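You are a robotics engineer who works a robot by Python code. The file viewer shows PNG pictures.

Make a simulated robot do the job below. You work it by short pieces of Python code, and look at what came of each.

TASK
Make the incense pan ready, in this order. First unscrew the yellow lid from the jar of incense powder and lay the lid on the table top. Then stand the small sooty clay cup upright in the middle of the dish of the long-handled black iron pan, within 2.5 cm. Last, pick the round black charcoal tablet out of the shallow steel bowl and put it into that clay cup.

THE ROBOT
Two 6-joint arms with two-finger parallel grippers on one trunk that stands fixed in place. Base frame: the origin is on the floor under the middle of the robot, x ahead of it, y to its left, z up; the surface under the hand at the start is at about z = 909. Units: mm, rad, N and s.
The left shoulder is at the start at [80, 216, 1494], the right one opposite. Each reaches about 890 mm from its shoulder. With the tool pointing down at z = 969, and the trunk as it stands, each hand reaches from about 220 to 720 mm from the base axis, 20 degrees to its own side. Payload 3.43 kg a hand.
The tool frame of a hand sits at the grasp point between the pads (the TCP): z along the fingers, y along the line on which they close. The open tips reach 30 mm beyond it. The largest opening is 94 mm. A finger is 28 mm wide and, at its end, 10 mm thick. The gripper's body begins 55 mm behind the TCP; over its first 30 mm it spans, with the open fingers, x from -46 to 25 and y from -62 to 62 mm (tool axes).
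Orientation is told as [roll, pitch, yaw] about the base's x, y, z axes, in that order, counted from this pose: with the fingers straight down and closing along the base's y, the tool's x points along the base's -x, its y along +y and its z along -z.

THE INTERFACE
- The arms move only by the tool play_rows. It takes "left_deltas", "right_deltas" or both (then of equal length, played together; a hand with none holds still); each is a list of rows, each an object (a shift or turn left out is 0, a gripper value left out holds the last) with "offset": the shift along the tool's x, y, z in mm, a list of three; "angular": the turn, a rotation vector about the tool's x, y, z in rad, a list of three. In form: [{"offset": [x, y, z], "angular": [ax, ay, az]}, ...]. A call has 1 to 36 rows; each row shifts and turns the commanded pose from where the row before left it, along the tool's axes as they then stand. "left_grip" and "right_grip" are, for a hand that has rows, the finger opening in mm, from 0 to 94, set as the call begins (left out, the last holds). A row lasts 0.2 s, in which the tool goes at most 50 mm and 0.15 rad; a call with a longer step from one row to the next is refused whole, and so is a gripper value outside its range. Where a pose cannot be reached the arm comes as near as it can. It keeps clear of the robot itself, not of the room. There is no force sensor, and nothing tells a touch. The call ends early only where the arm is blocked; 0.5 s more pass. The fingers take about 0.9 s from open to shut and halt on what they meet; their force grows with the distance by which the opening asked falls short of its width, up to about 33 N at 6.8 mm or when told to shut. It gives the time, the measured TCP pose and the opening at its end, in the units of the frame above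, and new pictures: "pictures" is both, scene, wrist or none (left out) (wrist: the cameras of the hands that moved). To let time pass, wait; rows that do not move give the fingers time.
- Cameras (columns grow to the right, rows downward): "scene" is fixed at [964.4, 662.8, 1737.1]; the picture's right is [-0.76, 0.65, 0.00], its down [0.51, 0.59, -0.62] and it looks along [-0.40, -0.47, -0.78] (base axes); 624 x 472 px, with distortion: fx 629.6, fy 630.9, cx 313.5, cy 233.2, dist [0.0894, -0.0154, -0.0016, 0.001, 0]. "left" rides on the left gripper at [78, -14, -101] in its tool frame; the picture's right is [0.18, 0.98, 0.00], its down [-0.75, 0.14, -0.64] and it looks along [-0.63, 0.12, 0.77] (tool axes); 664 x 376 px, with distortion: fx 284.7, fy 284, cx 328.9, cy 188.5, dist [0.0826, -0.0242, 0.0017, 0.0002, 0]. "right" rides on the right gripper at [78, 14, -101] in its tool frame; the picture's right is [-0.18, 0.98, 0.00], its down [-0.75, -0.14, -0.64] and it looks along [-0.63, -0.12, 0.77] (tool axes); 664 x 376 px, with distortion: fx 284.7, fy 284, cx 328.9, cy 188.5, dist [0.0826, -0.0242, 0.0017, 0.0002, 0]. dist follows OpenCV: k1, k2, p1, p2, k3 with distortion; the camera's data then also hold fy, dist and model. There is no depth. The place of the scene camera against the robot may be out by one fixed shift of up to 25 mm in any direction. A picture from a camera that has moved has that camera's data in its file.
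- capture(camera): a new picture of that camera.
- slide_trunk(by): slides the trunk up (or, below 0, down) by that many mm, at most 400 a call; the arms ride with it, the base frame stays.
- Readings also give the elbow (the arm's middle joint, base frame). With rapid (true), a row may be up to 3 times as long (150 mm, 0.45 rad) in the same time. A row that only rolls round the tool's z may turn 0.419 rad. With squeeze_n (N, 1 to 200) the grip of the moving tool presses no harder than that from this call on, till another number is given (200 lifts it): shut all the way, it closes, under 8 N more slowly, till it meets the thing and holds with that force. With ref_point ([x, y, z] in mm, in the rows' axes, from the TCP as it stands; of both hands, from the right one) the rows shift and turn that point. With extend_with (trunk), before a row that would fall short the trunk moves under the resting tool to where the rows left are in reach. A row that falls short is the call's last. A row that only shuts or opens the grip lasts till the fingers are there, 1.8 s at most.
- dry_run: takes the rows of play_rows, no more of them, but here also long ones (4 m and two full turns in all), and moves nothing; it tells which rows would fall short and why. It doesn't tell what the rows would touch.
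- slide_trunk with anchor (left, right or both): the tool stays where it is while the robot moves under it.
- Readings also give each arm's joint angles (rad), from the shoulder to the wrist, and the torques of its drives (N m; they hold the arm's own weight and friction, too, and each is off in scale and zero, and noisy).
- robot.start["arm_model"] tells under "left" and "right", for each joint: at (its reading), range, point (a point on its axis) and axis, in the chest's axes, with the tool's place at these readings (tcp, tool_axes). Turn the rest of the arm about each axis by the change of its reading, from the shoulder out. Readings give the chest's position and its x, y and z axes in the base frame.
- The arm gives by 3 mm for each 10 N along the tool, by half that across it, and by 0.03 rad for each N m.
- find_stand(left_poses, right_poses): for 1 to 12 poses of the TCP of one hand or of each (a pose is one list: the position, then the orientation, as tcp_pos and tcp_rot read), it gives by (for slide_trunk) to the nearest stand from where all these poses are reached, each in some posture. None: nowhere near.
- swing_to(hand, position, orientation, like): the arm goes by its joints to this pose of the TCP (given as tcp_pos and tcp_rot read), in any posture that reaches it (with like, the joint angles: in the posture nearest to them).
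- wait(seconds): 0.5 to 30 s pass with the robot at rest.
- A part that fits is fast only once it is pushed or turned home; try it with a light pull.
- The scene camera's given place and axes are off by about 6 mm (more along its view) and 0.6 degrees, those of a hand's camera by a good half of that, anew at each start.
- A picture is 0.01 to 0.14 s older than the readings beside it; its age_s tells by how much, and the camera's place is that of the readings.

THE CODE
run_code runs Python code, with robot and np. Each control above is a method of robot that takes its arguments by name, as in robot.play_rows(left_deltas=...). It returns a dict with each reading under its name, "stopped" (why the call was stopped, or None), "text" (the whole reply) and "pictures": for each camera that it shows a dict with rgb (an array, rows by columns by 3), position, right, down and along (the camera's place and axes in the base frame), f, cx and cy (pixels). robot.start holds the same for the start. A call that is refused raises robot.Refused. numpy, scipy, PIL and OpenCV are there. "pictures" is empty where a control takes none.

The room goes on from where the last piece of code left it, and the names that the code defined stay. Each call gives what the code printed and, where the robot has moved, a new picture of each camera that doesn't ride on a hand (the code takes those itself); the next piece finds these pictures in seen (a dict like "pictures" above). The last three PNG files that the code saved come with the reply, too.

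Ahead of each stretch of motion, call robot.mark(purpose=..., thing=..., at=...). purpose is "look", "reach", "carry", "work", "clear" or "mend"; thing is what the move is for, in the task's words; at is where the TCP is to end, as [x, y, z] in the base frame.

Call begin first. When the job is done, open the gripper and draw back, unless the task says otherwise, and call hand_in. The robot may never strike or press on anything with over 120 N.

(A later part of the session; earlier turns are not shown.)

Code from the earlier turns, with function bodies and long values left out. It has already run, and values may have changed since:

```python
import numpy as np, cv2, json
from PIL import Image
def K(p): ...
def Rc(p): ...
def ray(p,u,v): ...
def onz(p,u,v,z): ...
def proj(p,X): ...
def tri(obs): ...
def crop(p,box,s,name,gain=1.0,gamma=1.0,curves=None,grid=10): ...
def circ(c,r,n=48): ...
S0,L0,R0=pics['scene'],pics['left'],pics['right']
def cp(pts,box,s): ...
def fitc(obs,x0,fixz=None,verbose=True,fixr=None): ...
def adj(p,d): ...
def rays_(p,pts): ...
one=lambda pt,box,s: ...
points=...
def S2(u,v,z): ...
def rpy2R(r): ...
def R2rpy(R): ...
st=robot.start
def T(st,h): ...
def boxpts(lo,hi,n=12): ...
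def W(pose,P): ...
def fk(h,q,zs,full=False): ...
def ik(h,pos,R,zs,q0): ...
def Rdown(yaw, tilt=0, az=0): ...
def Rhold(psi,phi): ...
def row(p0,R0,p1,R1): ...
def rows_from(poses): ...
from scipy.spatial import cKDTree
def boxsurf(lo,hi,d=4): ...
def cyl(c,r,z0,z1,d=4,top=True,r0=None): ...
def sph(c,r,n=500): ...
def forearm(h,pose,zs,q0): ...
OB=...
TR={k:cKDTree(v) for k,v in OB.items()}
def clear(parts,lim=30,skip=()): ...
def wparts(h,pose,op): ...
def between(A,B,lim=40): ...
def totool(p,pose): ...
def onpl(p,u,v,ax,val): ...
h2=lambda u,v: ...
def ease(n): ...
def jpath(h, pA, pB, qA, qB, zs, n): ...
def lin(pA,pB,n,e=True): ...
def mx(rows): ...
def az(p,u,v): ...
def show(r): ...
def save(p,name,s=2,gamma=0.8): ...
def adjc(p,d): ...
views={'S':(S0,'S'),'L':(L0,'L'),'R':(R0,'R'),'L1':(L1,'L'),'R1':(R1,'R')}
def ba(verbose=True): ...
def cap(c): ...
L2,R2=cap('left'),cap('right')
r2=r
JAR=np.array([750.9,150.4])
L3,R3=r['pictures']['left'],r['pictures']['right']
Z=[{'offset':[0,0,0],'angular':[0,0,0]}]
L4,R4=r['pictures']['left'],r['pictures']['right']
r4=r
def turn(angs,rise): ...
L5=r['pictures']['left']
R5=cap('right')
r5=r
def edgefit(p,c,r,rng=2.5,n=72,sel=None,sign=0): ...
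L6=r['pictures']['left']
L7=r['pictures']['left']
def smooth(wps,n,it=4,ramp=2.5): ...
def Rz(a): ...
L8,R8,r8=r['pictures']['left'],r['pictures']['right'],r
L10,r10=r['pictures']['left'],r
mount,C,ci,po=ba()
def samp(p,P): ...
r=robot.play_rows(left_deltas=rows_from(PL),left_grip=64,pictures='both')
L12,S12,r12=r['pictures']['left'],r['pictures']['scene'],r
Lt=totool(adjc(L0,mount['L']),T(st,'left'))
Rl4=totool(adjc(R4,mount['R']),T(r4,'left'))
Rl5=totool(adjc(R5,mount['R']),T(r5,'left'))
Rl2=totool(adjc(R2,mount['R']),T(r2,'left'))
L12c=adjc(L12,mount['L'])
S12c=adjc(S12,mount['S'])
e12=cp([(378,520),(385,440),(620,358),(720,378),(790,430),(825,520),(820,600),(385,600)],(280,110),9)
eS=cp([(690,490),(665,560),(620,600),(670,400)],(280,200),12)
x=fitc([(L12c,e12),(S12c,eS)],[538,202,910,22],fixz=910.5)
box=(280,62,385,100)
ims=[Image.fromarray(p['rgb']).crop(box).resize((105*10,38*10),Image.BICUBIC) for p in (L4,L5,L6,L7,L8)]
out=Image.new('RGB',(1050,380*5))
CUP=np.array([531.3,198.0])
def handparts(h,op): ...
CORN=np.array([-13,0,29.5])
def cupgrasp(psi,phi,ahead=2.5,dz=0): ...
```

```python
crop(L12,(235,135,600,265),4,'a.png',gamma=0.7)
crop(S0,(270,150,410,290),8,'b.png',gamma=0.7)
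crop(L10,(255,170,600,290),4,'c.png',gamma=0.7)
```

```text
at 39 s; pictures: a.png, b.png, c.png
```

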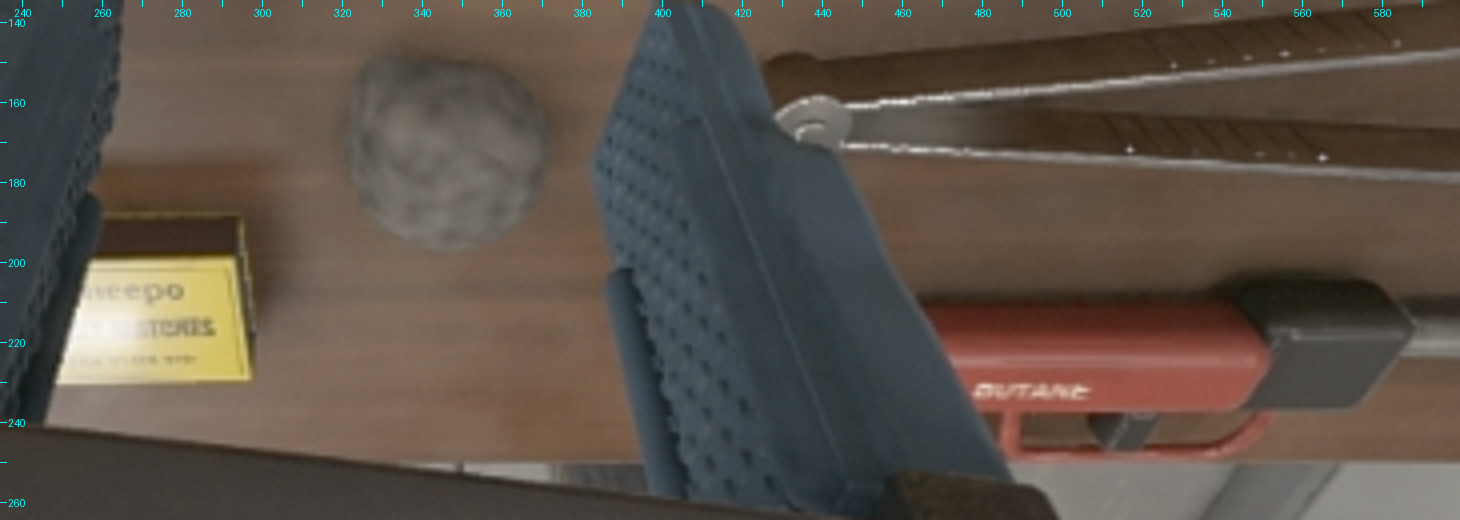

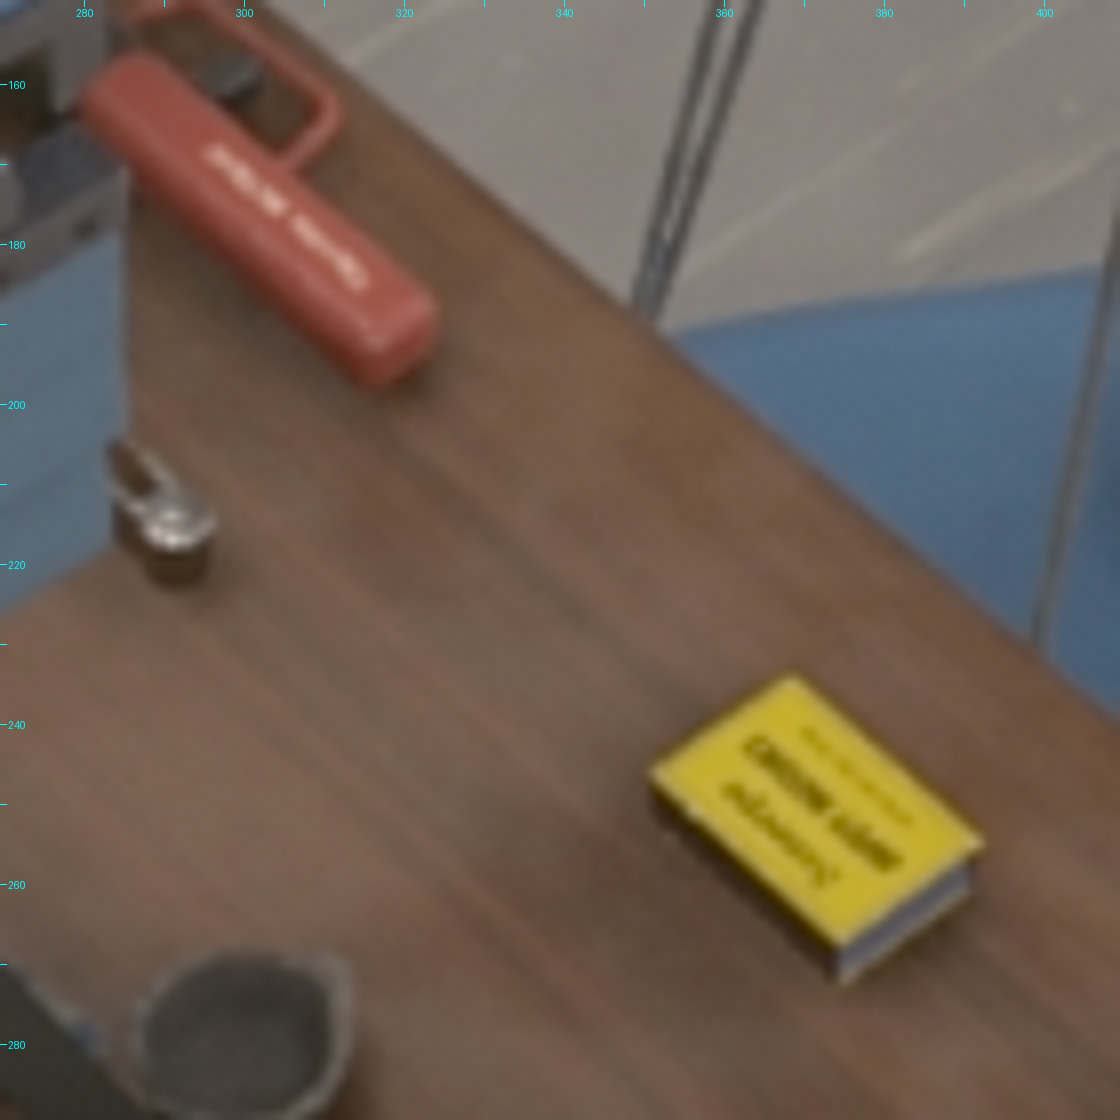

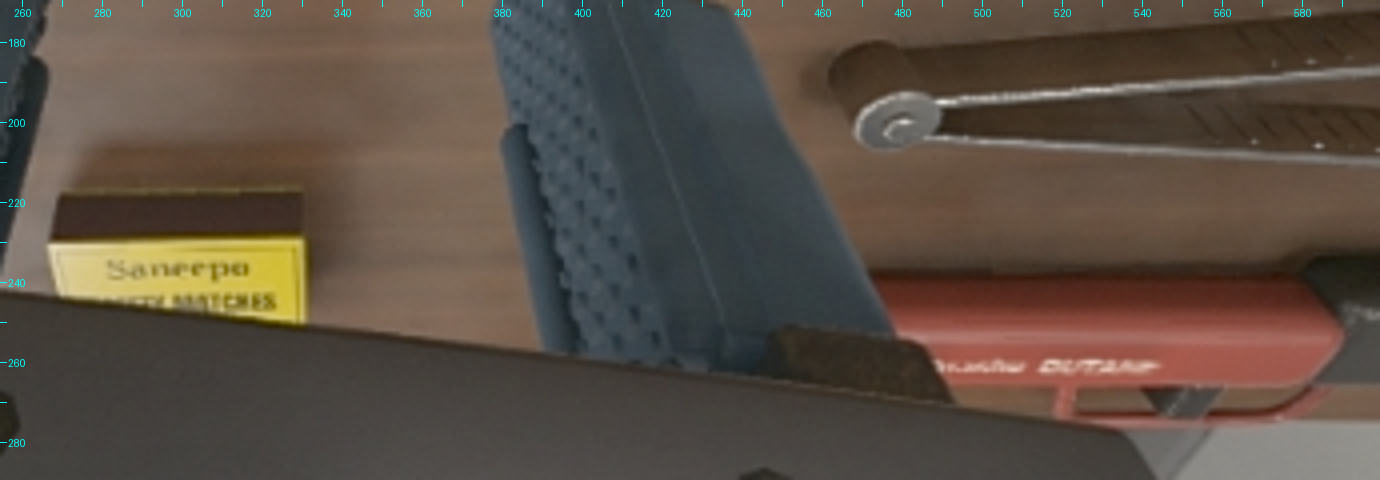

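```python
views['L12']=(L12,'L')
bS_,b12,b10=(270,150),(235,135),(255,170)
points['m1']=([513,243,923],{'S':one((648,773),bS_,8),'L12':one((240,257),b12,4),'L10':one((305,237),b10,4)})
points['m2']=([476,243,923],{'S':one((791,672),bS_,8),'L12':one((252,380),b12,4)})
points['m3']=([513,296,923],{'S':one((841,942),bS_,8),'L10':one((48,242),b10,4)})
points['m4']=([513,243,909],{'L12':one((242,212),b12,4),'L10':one((303,187),b10,4)})
points['piv']=([544,128,925],{'S':one((175,520),bS_,8),'L12':one((812,127),b12,4),'L10':one((900,127),b10,4),'L1':np.array(h2(576,299))})
points['spoonend'][1]['L12']=np.array(h2(629,65))
mount,C,ci,po=ba()
L12c=C['L12'];S12c=adjc(S12,mount['S'])
e12=cp([(378,520),(385,440),(620,358),(720,378),(790,430),(825,520),(820,600),(385,600)],(280,110),9)
x=fitc([(L12c,e12)],[538,202,910,22],fixz=911.5,fixr=21.7)
x=fitc([(S12c,eS)],[531,198,910,22],fixz=911.5,fixr=21.7)
print('edge',[np.round(onz(L12c,*h2(u,v),909)) for u,v in [(700,503),(1300,501),(100,517)]],[np.round(onz(C['S'],*one(q,bS_,8),909)) for q in [(670,345),(1110,715)]])
print('lighter end',[np.round(onz(C['S'],*one(q,bS_,8),z)) for q,z in [((438,312),926),((370,350),926),((378,390),910)]])
```

```text
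rms 0.6636431241568267
[[ 3.5596  9.6946  5.627  -0.0012 -0.0064  0.0089]
 [-0.1861 -1.6821  1.7129  0.0015 -0.001  -0.0021]
 [ 2.1019  0.3088  0.2251  0.0028  0.0019  0.    ]]
lid [750.8 149.9 995.   39. ]
sb [750.5 -86.4 932.2  47.2]
bb [750.4  38.9 931.6  47.5]
pan [658.9 441.6 964.2  68.5]
cup [617.9 240.  923.3  21.8]
jarbase [750.5 150.  913.3  40.7]
lidlow [750.7 149.7 978.9  39.7]
tab [ 757.  -102.6  918.9]
corner [ 839.8 -149.   908.4]
r1 [734.2  39.8 917.8]
r2 [757.9  23.5 916.6]
r3 [760.1  50.9 915.9]
ash [729.5 365.  909.3]
hend [668.1 169.9 944.2]
spoonend [637.5 218.4 919.6]
spoontip [657.8  81.  918.9]
spout [592.1 239.1 926.4]
hend2 [650.2 169.2 945.2]
m1 [513.9 242.4 924.4]
m2 [475.8 243.3 925.6]
m3 [513.  297.1 923.5]
m4 [515.3 242.9 911.3]
piv [546.3 130.6 927.3]
[532.5 198.4 911.5  21.7] rms 0.8
[530.7 198.6 911.5  21.7] rms 1.09
edge [array([421., 193., 909.]), array([ 421., -111.,  909.]), array([423., 510., 909.])] [array([423., 150., 909.]), array([422., 284., 909.])]
lighter end [array([466., 122., 926.]), array([484., 121., 926.]), array([481., 120., 910.])]
at 39 s; pictures: none, as the robot has not moved
```

```python
CUP=np.array([532.0,198.4])
OB['match']=boxsurf([475,242,909],[515,298,925],2);OB['lighter']=np.vstack([boxsurf([460,0,909],[488,124,930],2),boxsurf([436,15,909],[462,78,925],3)]);OB['tongs']=boxsurf([525,-30,909],[555,140,928],3)
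OB['table']=np.vstack([boxsurf([421,-150,870],[840,600,909],5),boxsurf([421,100,870],[560,300,909],2)])
for k in OB: TR[k]=cKDTree(OB[k])
def Rlow(psi,phi): return Rhold(psi,phi)@np.diag([-1.,-1,1])
CORN=np.array([13,0,29.5])
def cupgrasp(psi,phi,ahead=4,dz=0):
    R=Rlow(psi,phi); s=np.radians(psi)
    return (np.r_[CUP+ahead*np.array([np.cos(s),np.sin(s)]),909+dz]-R@CORN,R)
for psi,phi in ((8,12),(11,12),(14,12),(11,15)):
    g=cupgrasp(psi,phi); B=wparts('left',g,54)
    B['fore'],q,e=forearm('left',g,1409,[-.2,0,0,1.8,-.6,-.4,.6])
    print(psi,phi,np.round(g[0],1),np.round(q,2),round(e,1),np.round(fk('left',q,1409,True)[2][3]),clear(B,25))
G=cupgrasp(11,12)
qA=np.array(r['left_joint angles']);pA=T(r,'left')
hi=(G[0]+[-6,-1,75],G[1]);qB,e=ik('left',*hi,1409,[-.2,0,0,1.8,-.6,-.4,.6]);print(np.round(qB,2),e)
J=jpath('left',pA,hi,qA,qB,1409,22)
q=qA
for a in J:
    B=wparts('left',a,60);B['fore'],q,e=forearm('left',a,1409,q);print(np.round(a[0]),np.round(q,2),clear(B,30))
print(mx(rows_from(J)))
```

```text
8 12 [510.1 195.3 927.8] [-0.2  -0.31  0.    1.73 -1.35 -0.34  1.41] 0.0 [   9.  230. 1052.] {'fing-tongs': 16.4, 'fing-lighter': 21.7, 'fing-table': 0.3, 'fing-match': 5.3, 'body-lighter': 13.7, 'body-table': 10.0, 'cam-table': 13.8, 'wrist-table': 21.7}
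11 12 [510.3 194.2 927.8] [-0.25 -0.29  0.    1.72 -1.38 -0.44  1.46] 0.0 [  14.  232. 1052.] {'fing-tongs': 14.6, 'fing-lighter': 17.9, 'fing-table': 0.4, 'fing-match': 6.8, 'body-lighter': 9.3, 'body-table': 10.0, 'cam-table': 11.1, 'wrist-table': 19.8}
14 12 [510.5 193.  927.8] [-0.29 -0.28  0.    1.71 -1.39 -0.53  1.49] 0.0 [  20.  234. 1051.] {'fing-tongs': 13.0, 'fing-lighter': 14.4, 'fing-table': 0.6, 'fing-match': 8.4, 'body-lighter': 4.8, 'body-table': 10.0, 'cam-table': 8.1, 'wrist-table': 17.6}
11 15 [511.3 194.4 929.2] [-0.24 -0.29  0.    1.76 -1.18 -0.46  1.26] 0.0 [  14.  232. 1051.] {'fing-tongs': 14.4, 'fing-lighter': 18.1, 'fing-table': 0.4, 'fing-match': 6.7, 'body-lighter': 9.3, 'body-table': 15.1, 'cam-table': 12.3, 'wrist-table': 23.2}
[-0.26 -0.34  0.    1.99 -0.99 -0.54  1.01] 2.6460618000767937e-13
[ 596.  212. 1004.] [-0.01  0.51  0.    1.48 -0.   -2.    2.94] {}
[ 596.  213. 1001.] [-0.01  0.51  0.    1.49 -0.01 -1.98  2.92] {}
[596. 215. 993.] [-0.02  0.48  0.    1.5  -0.04 -1.94  2.86] {}
[596. 218. 981.] [-0.03  0.44  0.    1.53 -0.09 -1.86  2.76] {'fing-handle': 25.5}
[595. 222. 970.] [-0.04  0.39  0.    1.55 -0.14 -1.79  2.67] {'fing-handle': 20.0, 'fing-table': 23.7}
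[594. 225. 961.] [-0.05  0.35  0.    1.58 -0.19 -1.71  2.57] {'fing-handle': 16.8, 'fing-table': 12.3}
[593. 229. 954.] [-0.07  0.31  0.    1.61 -0.24 -1.64  2.47] {'fing-handle': 14.9, 'fing-table': 3.4}
[591. 233. 949.] [-0.08  0.26  0.    1.63 -0.29 -1.56  2.37] {'fing-handle': 13.9, 'fing-table': 0.3}
[588. 236. 945.] [-0.09  0.22  0.    1.66 -0.34 -1.49  2.27] {'fing-handle': 13.9, 'fing-table': 0.6}
[585. 239. 944.] [-0.11  0.18  0.    1.68 -0.39 -1.41  2.18] {'fing-handle': 15.0, 'fing-table': 0.2, 'fing-match': 28.0}
[581. 241. 943.] [-0.12  0.13  0.    1.71 -0.44 -1.34  2.08] {'fing-handle': 17.1, 'fing-table': 0.1, 'fing-match': 20.1}
[577. 242. 944.] [-0.13  0.09  0.    1.74 -0.49 -1.27  1.98] {'fing-handle': 20.4, 'fing-table': 0.5, 'fing-match': 15.0}
[573. 243. 947.] [-0.15  0.05  0.    1.76 -0.54 -1.19  1.88] {'fing-handle': 24.8, 'fing-table': 0.2, 'fing-match': 13.0}
[568. 242. 951.] [-0.16  0.    0.    1.79 -0.59 -1.12  1.78] {'fing-table': 0.3, 'fing-match': 10.6}
[562. 240. 955.] [-0.17 -0.04  0.    1.81 -0.64 -1.04  1.68] {'fing-table': 0.5, 'fing-match': 8.0, 'body-match': 29.9}
[556. 237. 961.] [-0.18 -0.09  0.    1.84 -0.69 -0.97  1.59] {'fing-table': 5.1, 'fing-match': 7.1, 'body-match': 29.5, 'cam-lighter': 18.7}
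[549. 232. 967.] [-0.2  -0.13  0.    1.87 -0.74 -0.89  1.49] {'fing-table': 14.4, 'fing-match': 10.7, 'cam-lighter': 11.6}
[541. 226. 974.] [-0.21 -0.17  0.    1.89 -0.79 -0.82  1.39] {'fing-table': 25.3, 'fing-match': 18.2, 'cam-lighter': 12.5, 'cam-table': 24.8}
[533. 219. 982.] [-0.22 -0.22  0.    1.92 -0.85 -0.75  1.29] {'fing-match': 28.6, 'cam-lighter': 19.0, 'cam-table': 20.0}
[523. 211. 989.] [-0.24 -0.26  0.    1.95 -0.9  -0.67  1.19] {'cam-table': 18.2}
[513. 201. 997.] [-0.25 -0.3   0.    1.97 -0.95 -0.6   1.09] {'cam-table': 22.9}
[ 507.  195. 1001.] [-0.26 -0.33  0.    1.99 -0.98 -0.55  1.03] {'cam-table': 27.3}
[ 504.  193. 1003.] [-0.26 -0.34  0.    1.99 -0.99 -0.54  1.01] {'cam-table': 29.3}
(np.float64(15.9), np.float64(0.168))
at 39 s; pictures: none, as the robot has not moved
```

```python
G=cupgrasp(10,14)
hi=(G[0]+[-6,-1,75],G[1]);qB,e=ik('left',*hi,1409,qB)
n=27
J=jpath('left',pA,hi,qA,qB,1409,25)
Rs=[a[1] for a in J]+[G[1]]*(n-25)
pre=G[0]+[-5,-1,35]
def sm(t): t=np.clip(t,0,1); return t*t*(3-2*t)
PL=[]
for i in range(n+1):
    p=pA[0]+(np.r_[pre[:2],pA[0][2]]-pA[0])*sm(i/20); p[2]+=14*sm(i/10)-(pA[0][2]+14-pre[2])*sm((i-18)/(n-18))
    PL.append((p,Rs[i]))
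q=qA
for a in PL:
    B=wparts('left',a,58);B['fore'],q,e=forearm('left',a,1409,q);print(np.round(a[0]),np.round(q,2),round(e,1),clear(B,25))
rl=rows_from(PL);print(mx(rl));print(robot.dry_run(left_deltas=rl)['text'])
print(robot.dry_run(left_deltas=rl+rows_from([PL[-1],G]))['text'])
```

```text
[ 596.  212. 1004.] [-0.01  0.51  0.    1.48 -0.   -2.    2.94] 0.0 {}
[ 595.  212. 1004.] [-0.01  0.51  0.    1.49 -0.01 -1.99  2.92] 0.0 {}
[ 593.  212. 1006.] [-0.02  0.49  0.    1.53 -0.03 -1.98  2.87] 0.0 {}
[ 590.  211. 1007.] [-0.03  0.45  0.    1.59 -0.07 -1.95  2.78] 0.0 {}
[ 586.  210. 1009.] [-0.05  0.42  0.    1.65 -0.11 -1.93  2.69] 0.0 {}
[ 582.  209. 1011.] [-0.07  0.38  0.    1.71 -0.15 -1.9   2.6 ] 0.0 {}
[ 576.  208. 1013.] [-0.09  0.34  0.    1.76 -0.2  -1.87  2.5 ] 0.0 {}
[ 570.  207. 1015.] [-0.11  0.3   0.    1.82 -0.24 -1.83  2.41] 0.0 {}
[ 564.  206. 1017.] [-0.14  0.25  0.    1.87 -0.28 -1.79  2.32] 0.0 {}
[ 558.  204. 1018.] [-0.16  0.21  0.    1.92 -0.33 -1.74  2.22] 0.0 {}
[ 551.  203. 1018.] [-0.18  0.16  0.    1.96 -0.37 -1.69  2.13] 0.0 {}
[ 544.  202. 1018.] [-0.21  0.12  0.    1.99 -0.41 -1.63  2.04] 0.0 {}
[ 538.  200. 1018.] [-0.23  0.07  0.    2.03 -0.45 -1.57  1.95] 0.0 {}
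[ 531.  199. 1018.] [-0.25  0.02  0.    2.05 -0.49 -1.51  1.86] 0.0 {}
[ 525.  198. 1018.] [-0.27 -0.02  0.    2.07 -0.53 -1.44  1.77] 0.0 {}
[ 520.  197. 1018.] [-0.29 -0.07  0.    2.09 -0.57 -1.37  1.69] 0.0 {}
[ 515.  196. 1018.] [-0.31 -0.11  0.    2.1  -0.61 -1.29  1.6 ] 0.0 {}
[ 511.  195. 1018.] [-0.32 -0.15  0.    2.11 -0.65 -1.22  1.51] 0.0 {}
[ 508.  194. 1018.] [-0.33 -0.19  0.    2.11 -0.68 -1.13  1.42] 0.0 {}
[ 506.  194. 1016.] [-0.33 -0.22  0.    2.11 -0.72 -1.04  1.34] 0.0 {}
[ 506.  194. 1011.] [-0.32 -0.25  0.    2.09 -0.76 -0.94  1.26] 0.0 {}
[ 506.  194. 1004.] [-0.31 -0.28  0.    2.05 -0.8  -0.83  1.18] 0.0 {}
[506. 194. 995.] [-0.29 -0.3   0.    2.02 -0.85 -0.71  1.11] 0.0 {}
[506. 194. 986.] [-0.26 -0.32  0.    1.97 -0.9  -0.59  1.05] 0.0 {}
[506. 194. 978.] [-0.25 -0.33  0.    1.94 -0.96 -0.52  1.03] 0.0 {'cam-table': 23.5}
[506. 194. 971.] [-0.24 -0.33  0.    1.91 -1.   -0.48  1.05] 0.0 {'cam-table': 21.9}
[506. 194. 966.] [-0.24 -0.33  0.    1.89 -1.03 -0.47  1.08] 0.0 {'fing-match': 23.3, 'cam-table': 20.7}
[506. 194. 964.] [-0.24 -0.33  0.    1.89 -1.04 -0.47  1.09] 0.0 {'fing-match': 21.6, 'cam-table': 20.2}
(np.float64(9.0), np.float64(0.145))
every row is in reach
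every row is in reach
at 39 s; pictures: scene
```

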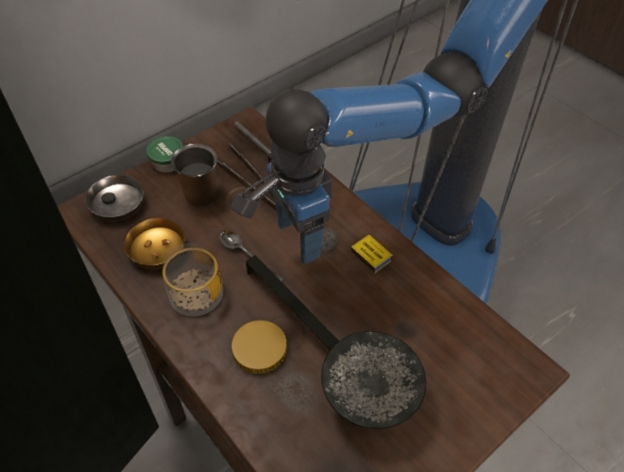

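```python
robot.mark(purpose='mend',thing='small sooty clay cup',at=[float(v) for v in np.round(G[0])])
r=robot.play_rows(left_deltas=rl,left_grip=56,pictures='both');show(r);print(pre,R2rpy(G[1]))
L13,S13,r13=r['pictures']['left'],r['pictures']['scene'],r
L13c=adjc(L13,mount['L']);S13c=adjc(S13,mount['S'])
cur=[circ([*CUP,910],21.8),circ([*CUP,924],14,24)]
crop(L13c,(0,0,664,376),2,'a.png',gamma=0.7,grid=20)
crop(L13c,(260,0,420,100),8,'b.png',gamma=0.7,curves=cur)
crop(S13c,(290,170,400,280),9,'c.png',gamma=0.6,curves=cur)
```

```text
stopped None
t 44.5
left_tcp_pos [506.6, 192.6, 965.3]
left_tcp_rot [0.01, -1.327, 0.16]
left_opening 56.0
left_joint angles [-0.241, -0.323, 0.0, 1.89, -1.023, -0.471, 1.073]
left_joint torques [-0.42, 5.47, 1.25, 7.46, -0.49, 0.57, 0.21]
right_tcp_pos [649.8, -335.9, 1255.1]
right_tcp_rot [-0.021, 1.36, 2.667]
right_opening 93.9
right_joint angles [0.086, 0.346, 0.0, 2.093, -0.398, -1.126, -2.878]
right_joint torques [-1.35, 8.58, 0.16, 7.01, -0.11, 1.14, -0.25]
chest position [-0.8, 0.8, 1408.9]
[505.84757103 193.67025607 963.75054036] [ 0.         -1.32645023  0.17453293]
at 45 s; pictures: scene, a.png, b.png, c.png
```

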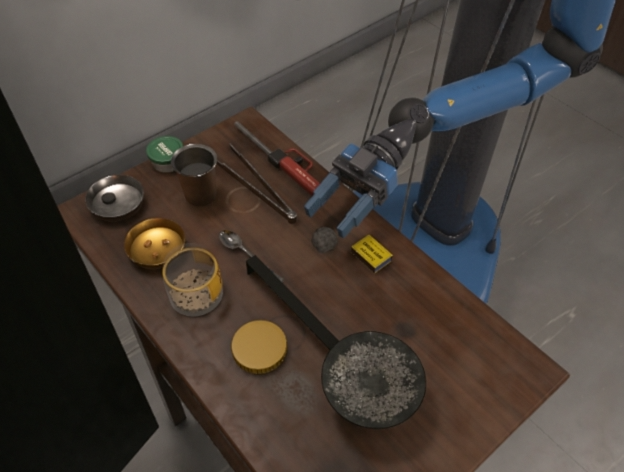

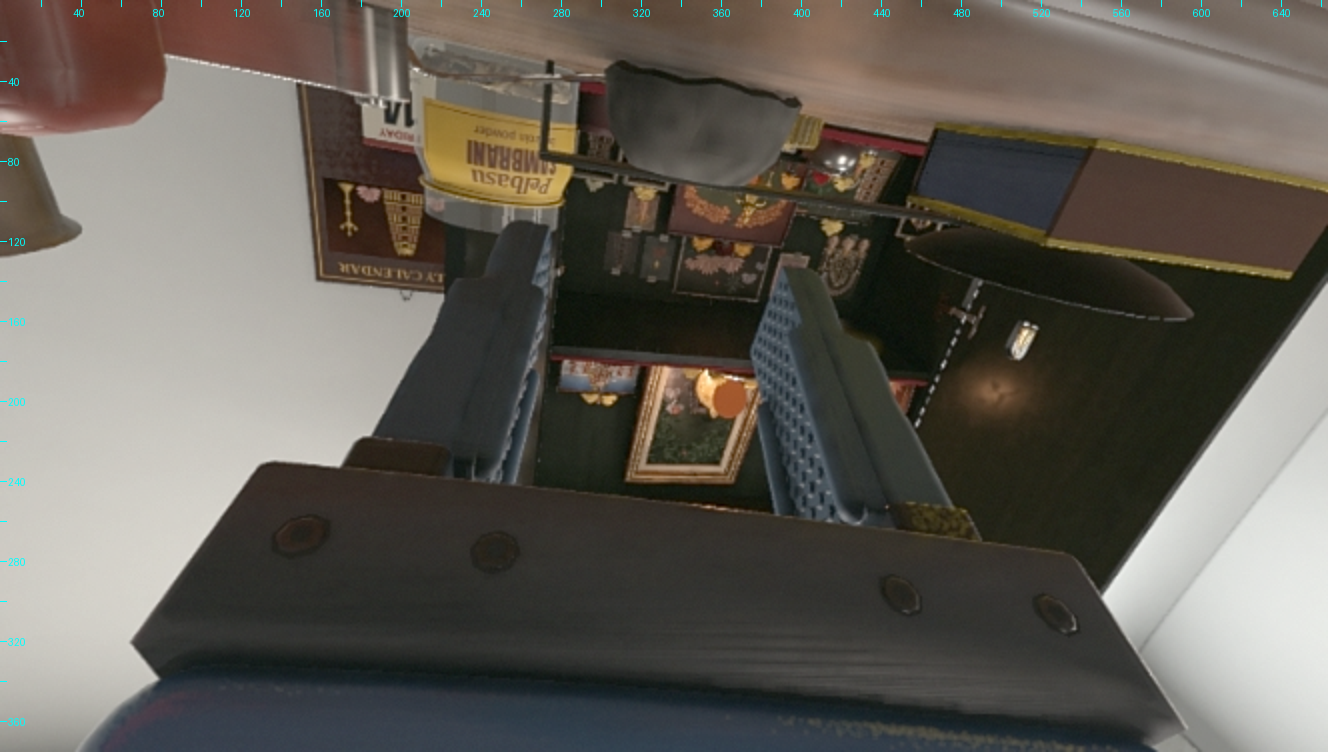

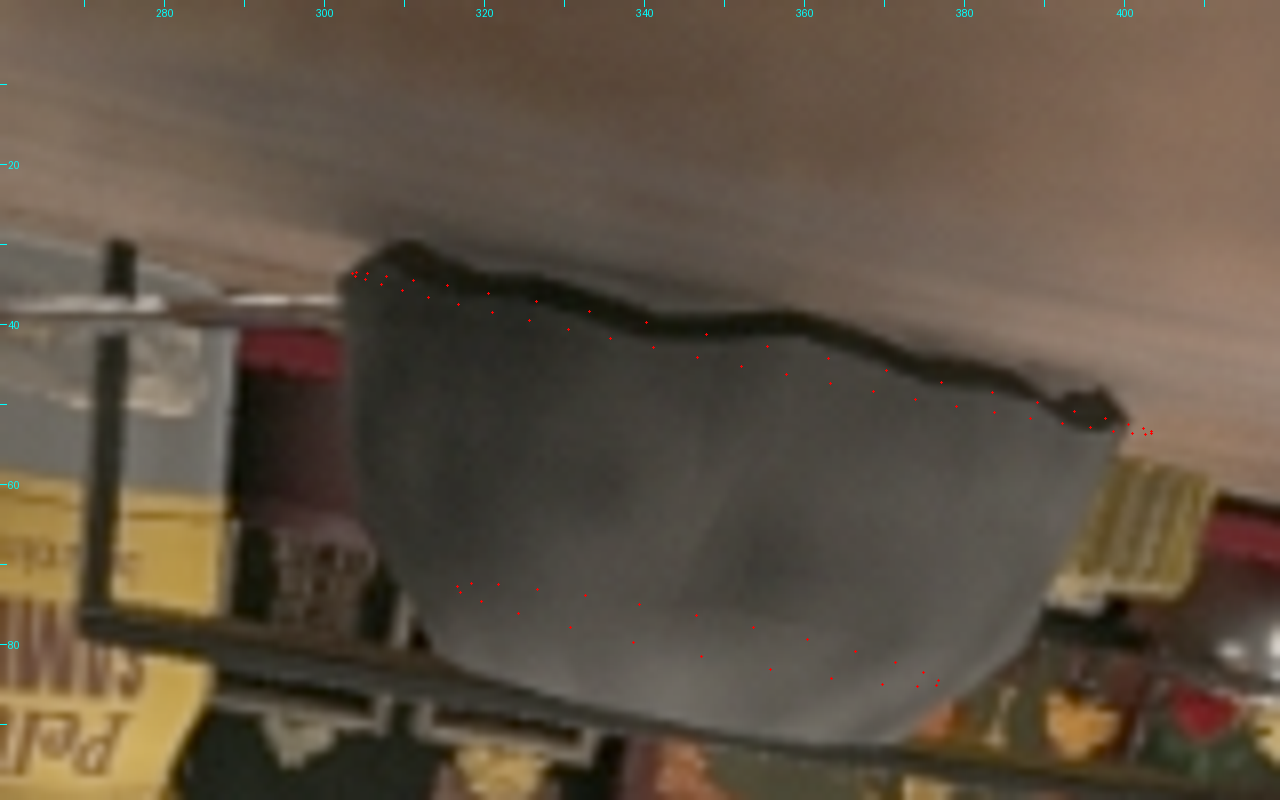

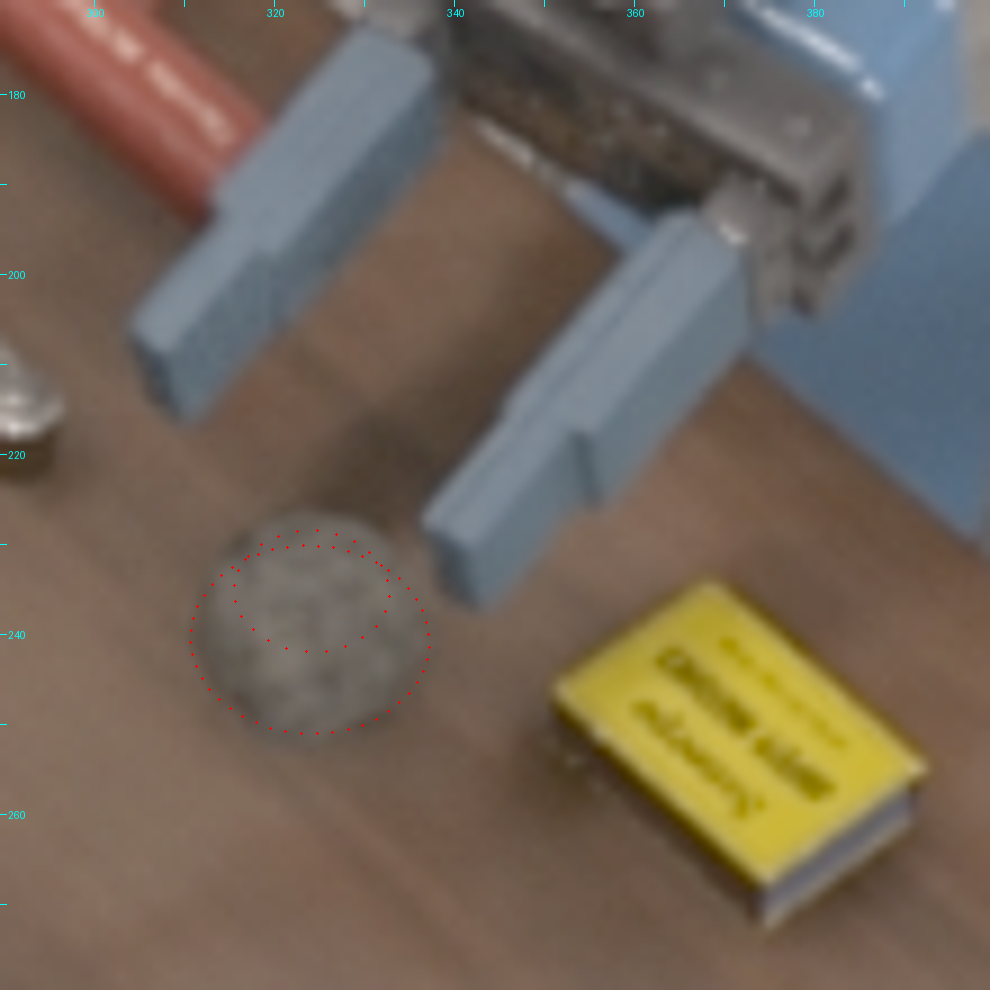

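```python
o=L13c['position'];print(o)
dv=np.r_[CUP,0]-np.r_[o[:2],0];dv/=np.linalg.norm(dv);lat=np.array([-dv[1],dv[0],0])
def prof(pt):
    d=ray(L13c,*one(pt,(260,0),8));P=o+d*((np.r_[CUP,0]-o)@dv)/(d@dv);return np.round([(P-np.r_[CUP,0])@lat,P[2]],1)
for pt in [(405,240),(340,280),(348,400),(358,500),(390,575),(430,645),(520,690),(700,733),(880,742),(950,700),(1030,645),(1075,520),(1128,420),(1100,388)]: print(pt,prof(pt))
# table height from things that stand on it
for nm,uv,xy in [('handle foot',one((118,240),(260,0),8),(659,169)),('match',h2(1095,141),(475.5,243)),('match2',h2(937,124),(514,242.5))]:
    d=ray(L13c,*uv);t=np.linalg.norm(np.array(xy)-o[:2])/np.linalg.norm(d[:2]);print(nm,np.round(o+d*t,1))
ps=T(r,'left');print(np.round(W(ps,[[13,28,29.5],[13,-28,29.5]]),1))
```

```text
[396.89005255 158.3694532  913.57530139]
(405, 240) [-19.5 907.9]
(340, 280) [-22.7 910.3]
(348, 400) [-21.5 915.9]
(358, 500) [-20.3 920.7]
(390, 575) [-18.  924.2]
(430, 645) [-15.1 927.4]
(520, 690) [ -9.6 928.8]
(700, 733) [  1.2 929.2]
(880, 742) [ 11.5 927.8]
(950, 700) [ 14.9 924.9]
(1030, 645) [ 18.5 921.3]
(1075, 520) [ 19.2 914.7]
(1128, 420) [ 20.6 909.5]
(1100, 388) [ 18.7 908.3]
handle foot [658.9 170.4 908.3]
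match [476.  242.5 908.8]
match2 [513.6 243.  908.8]
[[527.  224.5 945.6]
 [536.4 169.4 945.5]]
at 45 s; pictures: none, as the robot has not moved
```

```python
CUP=np.array([532.3,197.5])
p0=ps[0];R_=G[1]
PL=smooth([(p0,R_),(p0+[4.0,1.0,-18],R_),(p0+[4.5,1.1,-35.8],R_)],6)
r=robot.play_rows(left_deltas=rows_from(PL),pictures='both');show(r)
ps=T(r,'left');print(np.round(W(ps,[[13,28,29.5],[13,-28,29.5]]),1))
L14,S14,r14=r['pictures']['left'],r['pictures']['scene'],r
crop(L14,(0,0,664,376),2,'a.png',gamma=0.7,grid=20)
crop(S14,(290,190,380,280),11,'c.png',gamma=0.6)
```

```text
stopped None
t 46.1
left_tcp_pos [510.9, 192.0, 930.1]
left_tcp_rot [0.007, -1.329, 0.162]
left_opening 56.0
left_joint angles [-0.234, -0.297, 0.0, 1.756, -1.222, -0.417, 1.292]
left_joint torques [-0.5, 4.98, 1.51, 6.42, -0.43, 0.35, 0.36]
right_tcp_pos [649.7, -335.9, 1255.1]
right_tcp_rot [-0.021, 1.36, 2.667]
right_opening 93.9
right_joint angles [0.086, 0.346, 0.0, 2.093, -0.398, -1.126, -2.878]
right_joint torques [-1.26, 9.21, 0.62, 6.63, -0.12, 1.15, -0.23]
chest position [-0.9, 0.8, 1408.9]
[[531.4 223.9 910.5]
 [540.8 168.7 910.4]]
at 46 s; pictures: scene, a.png, c.png
```

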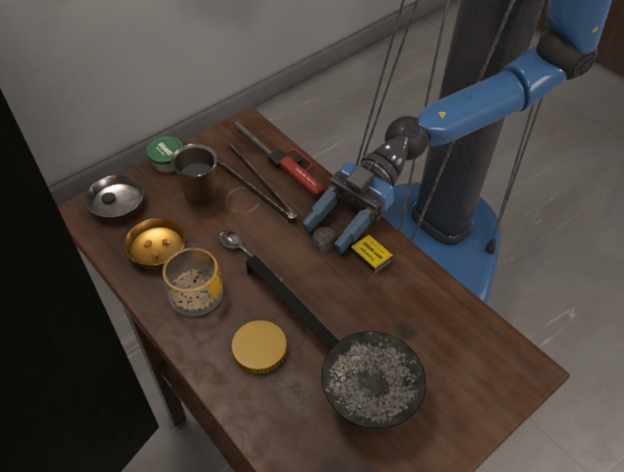

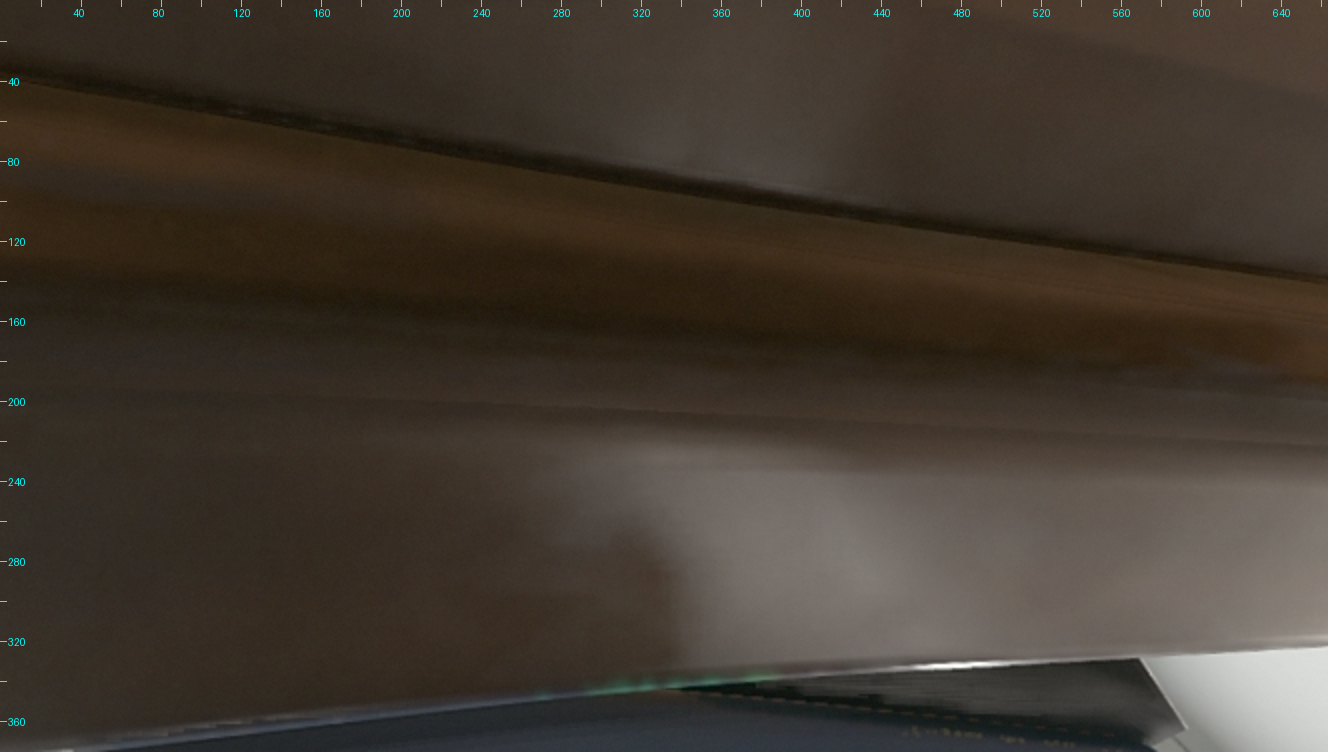

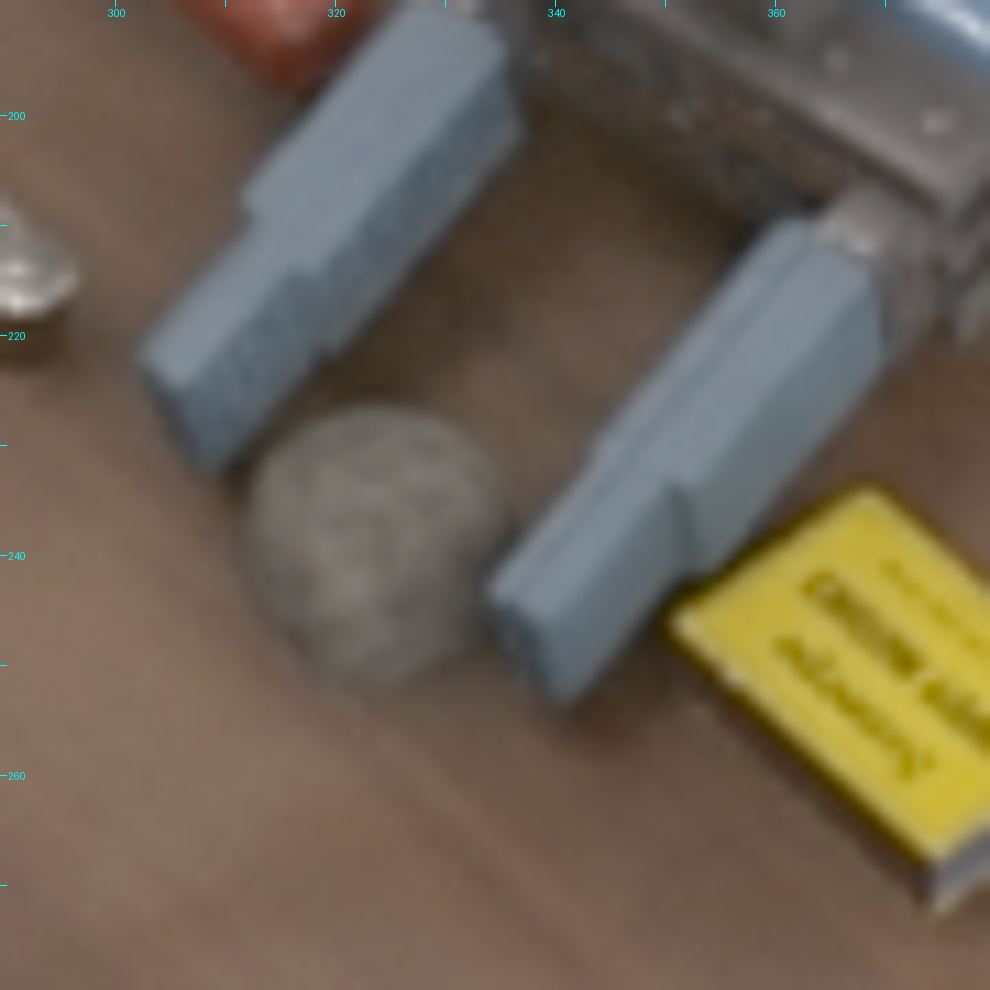

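```python
dv_=np.array([2.7,1.4,-1.2])
rows=[{'offset':[float(v) for v in R_.T@dv_]}]+Z*4
r=robot.play_rows(left_deltas=rows,left_grip=38.5,squeeze_n=6,pictures='scene');show(r)
ps=T(r,'left');print(np.round(W(ps,[[13,21,29.5],[13,-21,29.5]]),1))
S15=r['pictures']['scene']
crop(S15,(290,190,380,280),11,'c.png',gamma=0.6)
```

```text
stopped None
t 48.0
left_tcp_pos [514.6, 195.2, 930.3]
left_tcp_rot [0.001, -1.336, 0.177]
left_opening 41.3
left_joint angles [-0.234, -0.288, 0.0, 1.744, -1.246, -0.424, 1.318]
left_joint torques [-2.26, 4.96, 1.61, 4.87, -0.15, 0.23, 0.21]
right_tcp_pos [650.2, -336.3, 1254.9]
right_tcp_rot [-0.021, 1.36, 2.667]
right_opening 93.9
right_joint angles [0.086, 0.346, 0.0, 2.093, -0.398, -1.126, -2.878]
right_joint torques [-1.62, 8.42, 0.52, 6.98, -0.05, 1.19, -0.22]
chest position [0.1, -0.8, 1408.1]
[[536.1 220.4 910.8]
 [543.6 179.1 910.8]]
at 48 s; pictures: scene, c.png
```

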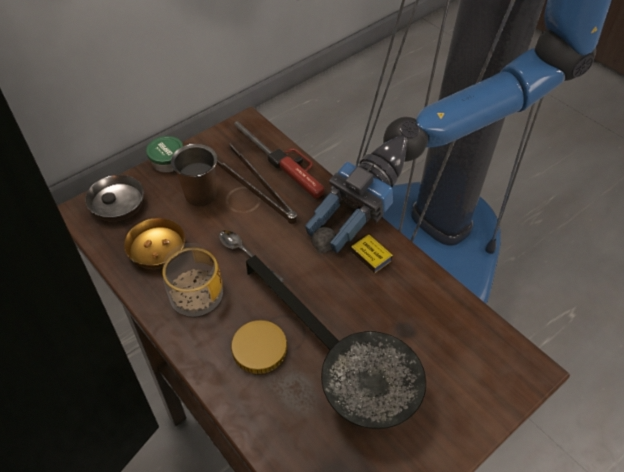

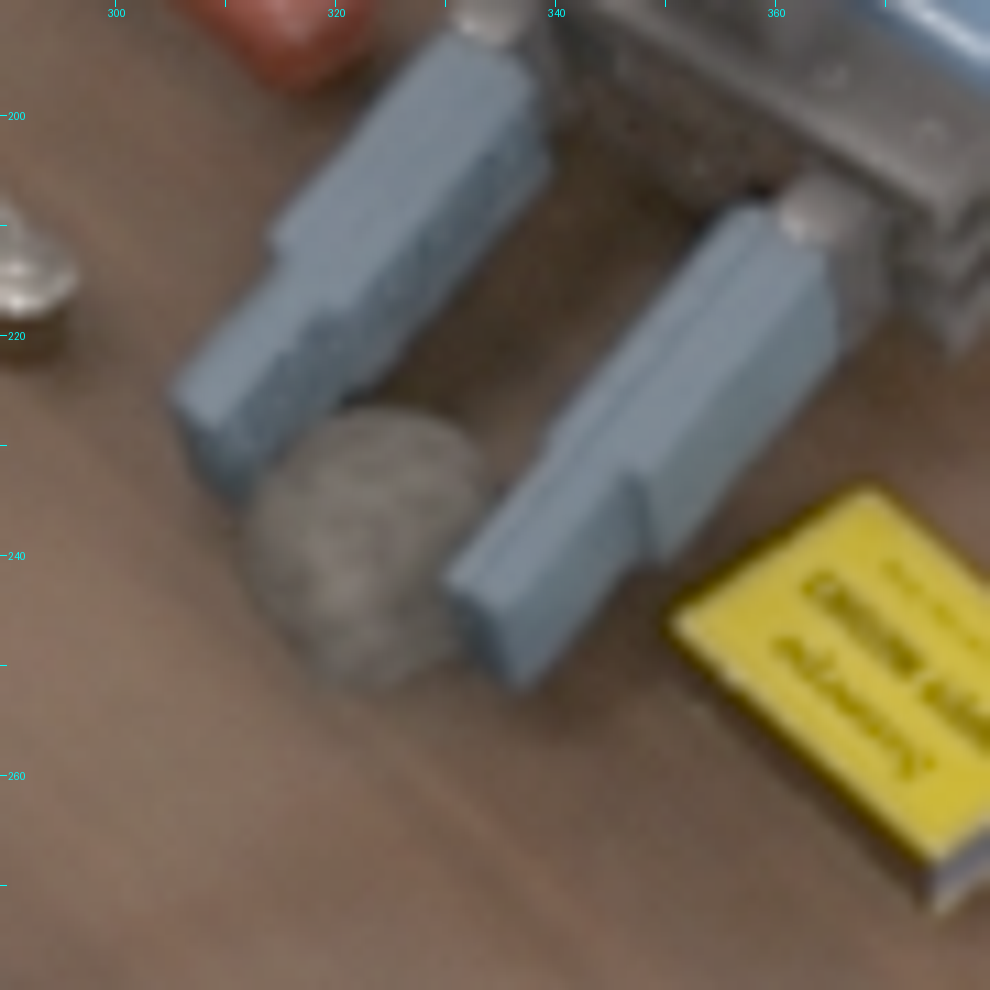

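```python
def wrow(R,d): return {'offset':[float(v) for v in R.T@np.array(d,float)]}
r=robot.play_rows(left_deltas=[wrow(R_,[0,0,2]),wrow(R_,[0,0,4]),wrow(R_,[0,0,3])],pictures='scene');show(r)
crop(r['pictures']['scene'],(290,190,380,280),11,'b.png',gamma=0.6)
r=robot.wait(seconds=1.5);print(r['t'],r['left_opening'])
crop(cap('scene'),(290,190,380,280),11,'c.png',gamma=0.6)
```

```text
stopped None
t 49.0
left_tcp_pos [513.8, 194.9, 937.1]
left_tcp_rot [-0.005, -1.331, 0.182]
left_opening 41.0
left_joint angles [-0.232, -0.291, 0.0, 1.773, -1.185, -0.431, 1.255]
left_joint torques [-1.63, 5.55, 1.67, 7.32, -0.5, 0.28, 0.21]
right_tcp_pos [650.5, -336.4, 1254.9]
right_tcp_rot [-0.021, 1.36, 2.667]
right_opening 93.9
right_joint angles [0.084, 0.346, 0.0, 2.093, -0.398, -1.127, -2.878]
right_joint torques [-1.59, 8.69, 0.71, 7.55, -0.14, 1.19, -0.25]
chest position [0.4, -1.0, 1408.0]
50.5 40.7
at 51 s; pictures: scene, b.png, c.png
```

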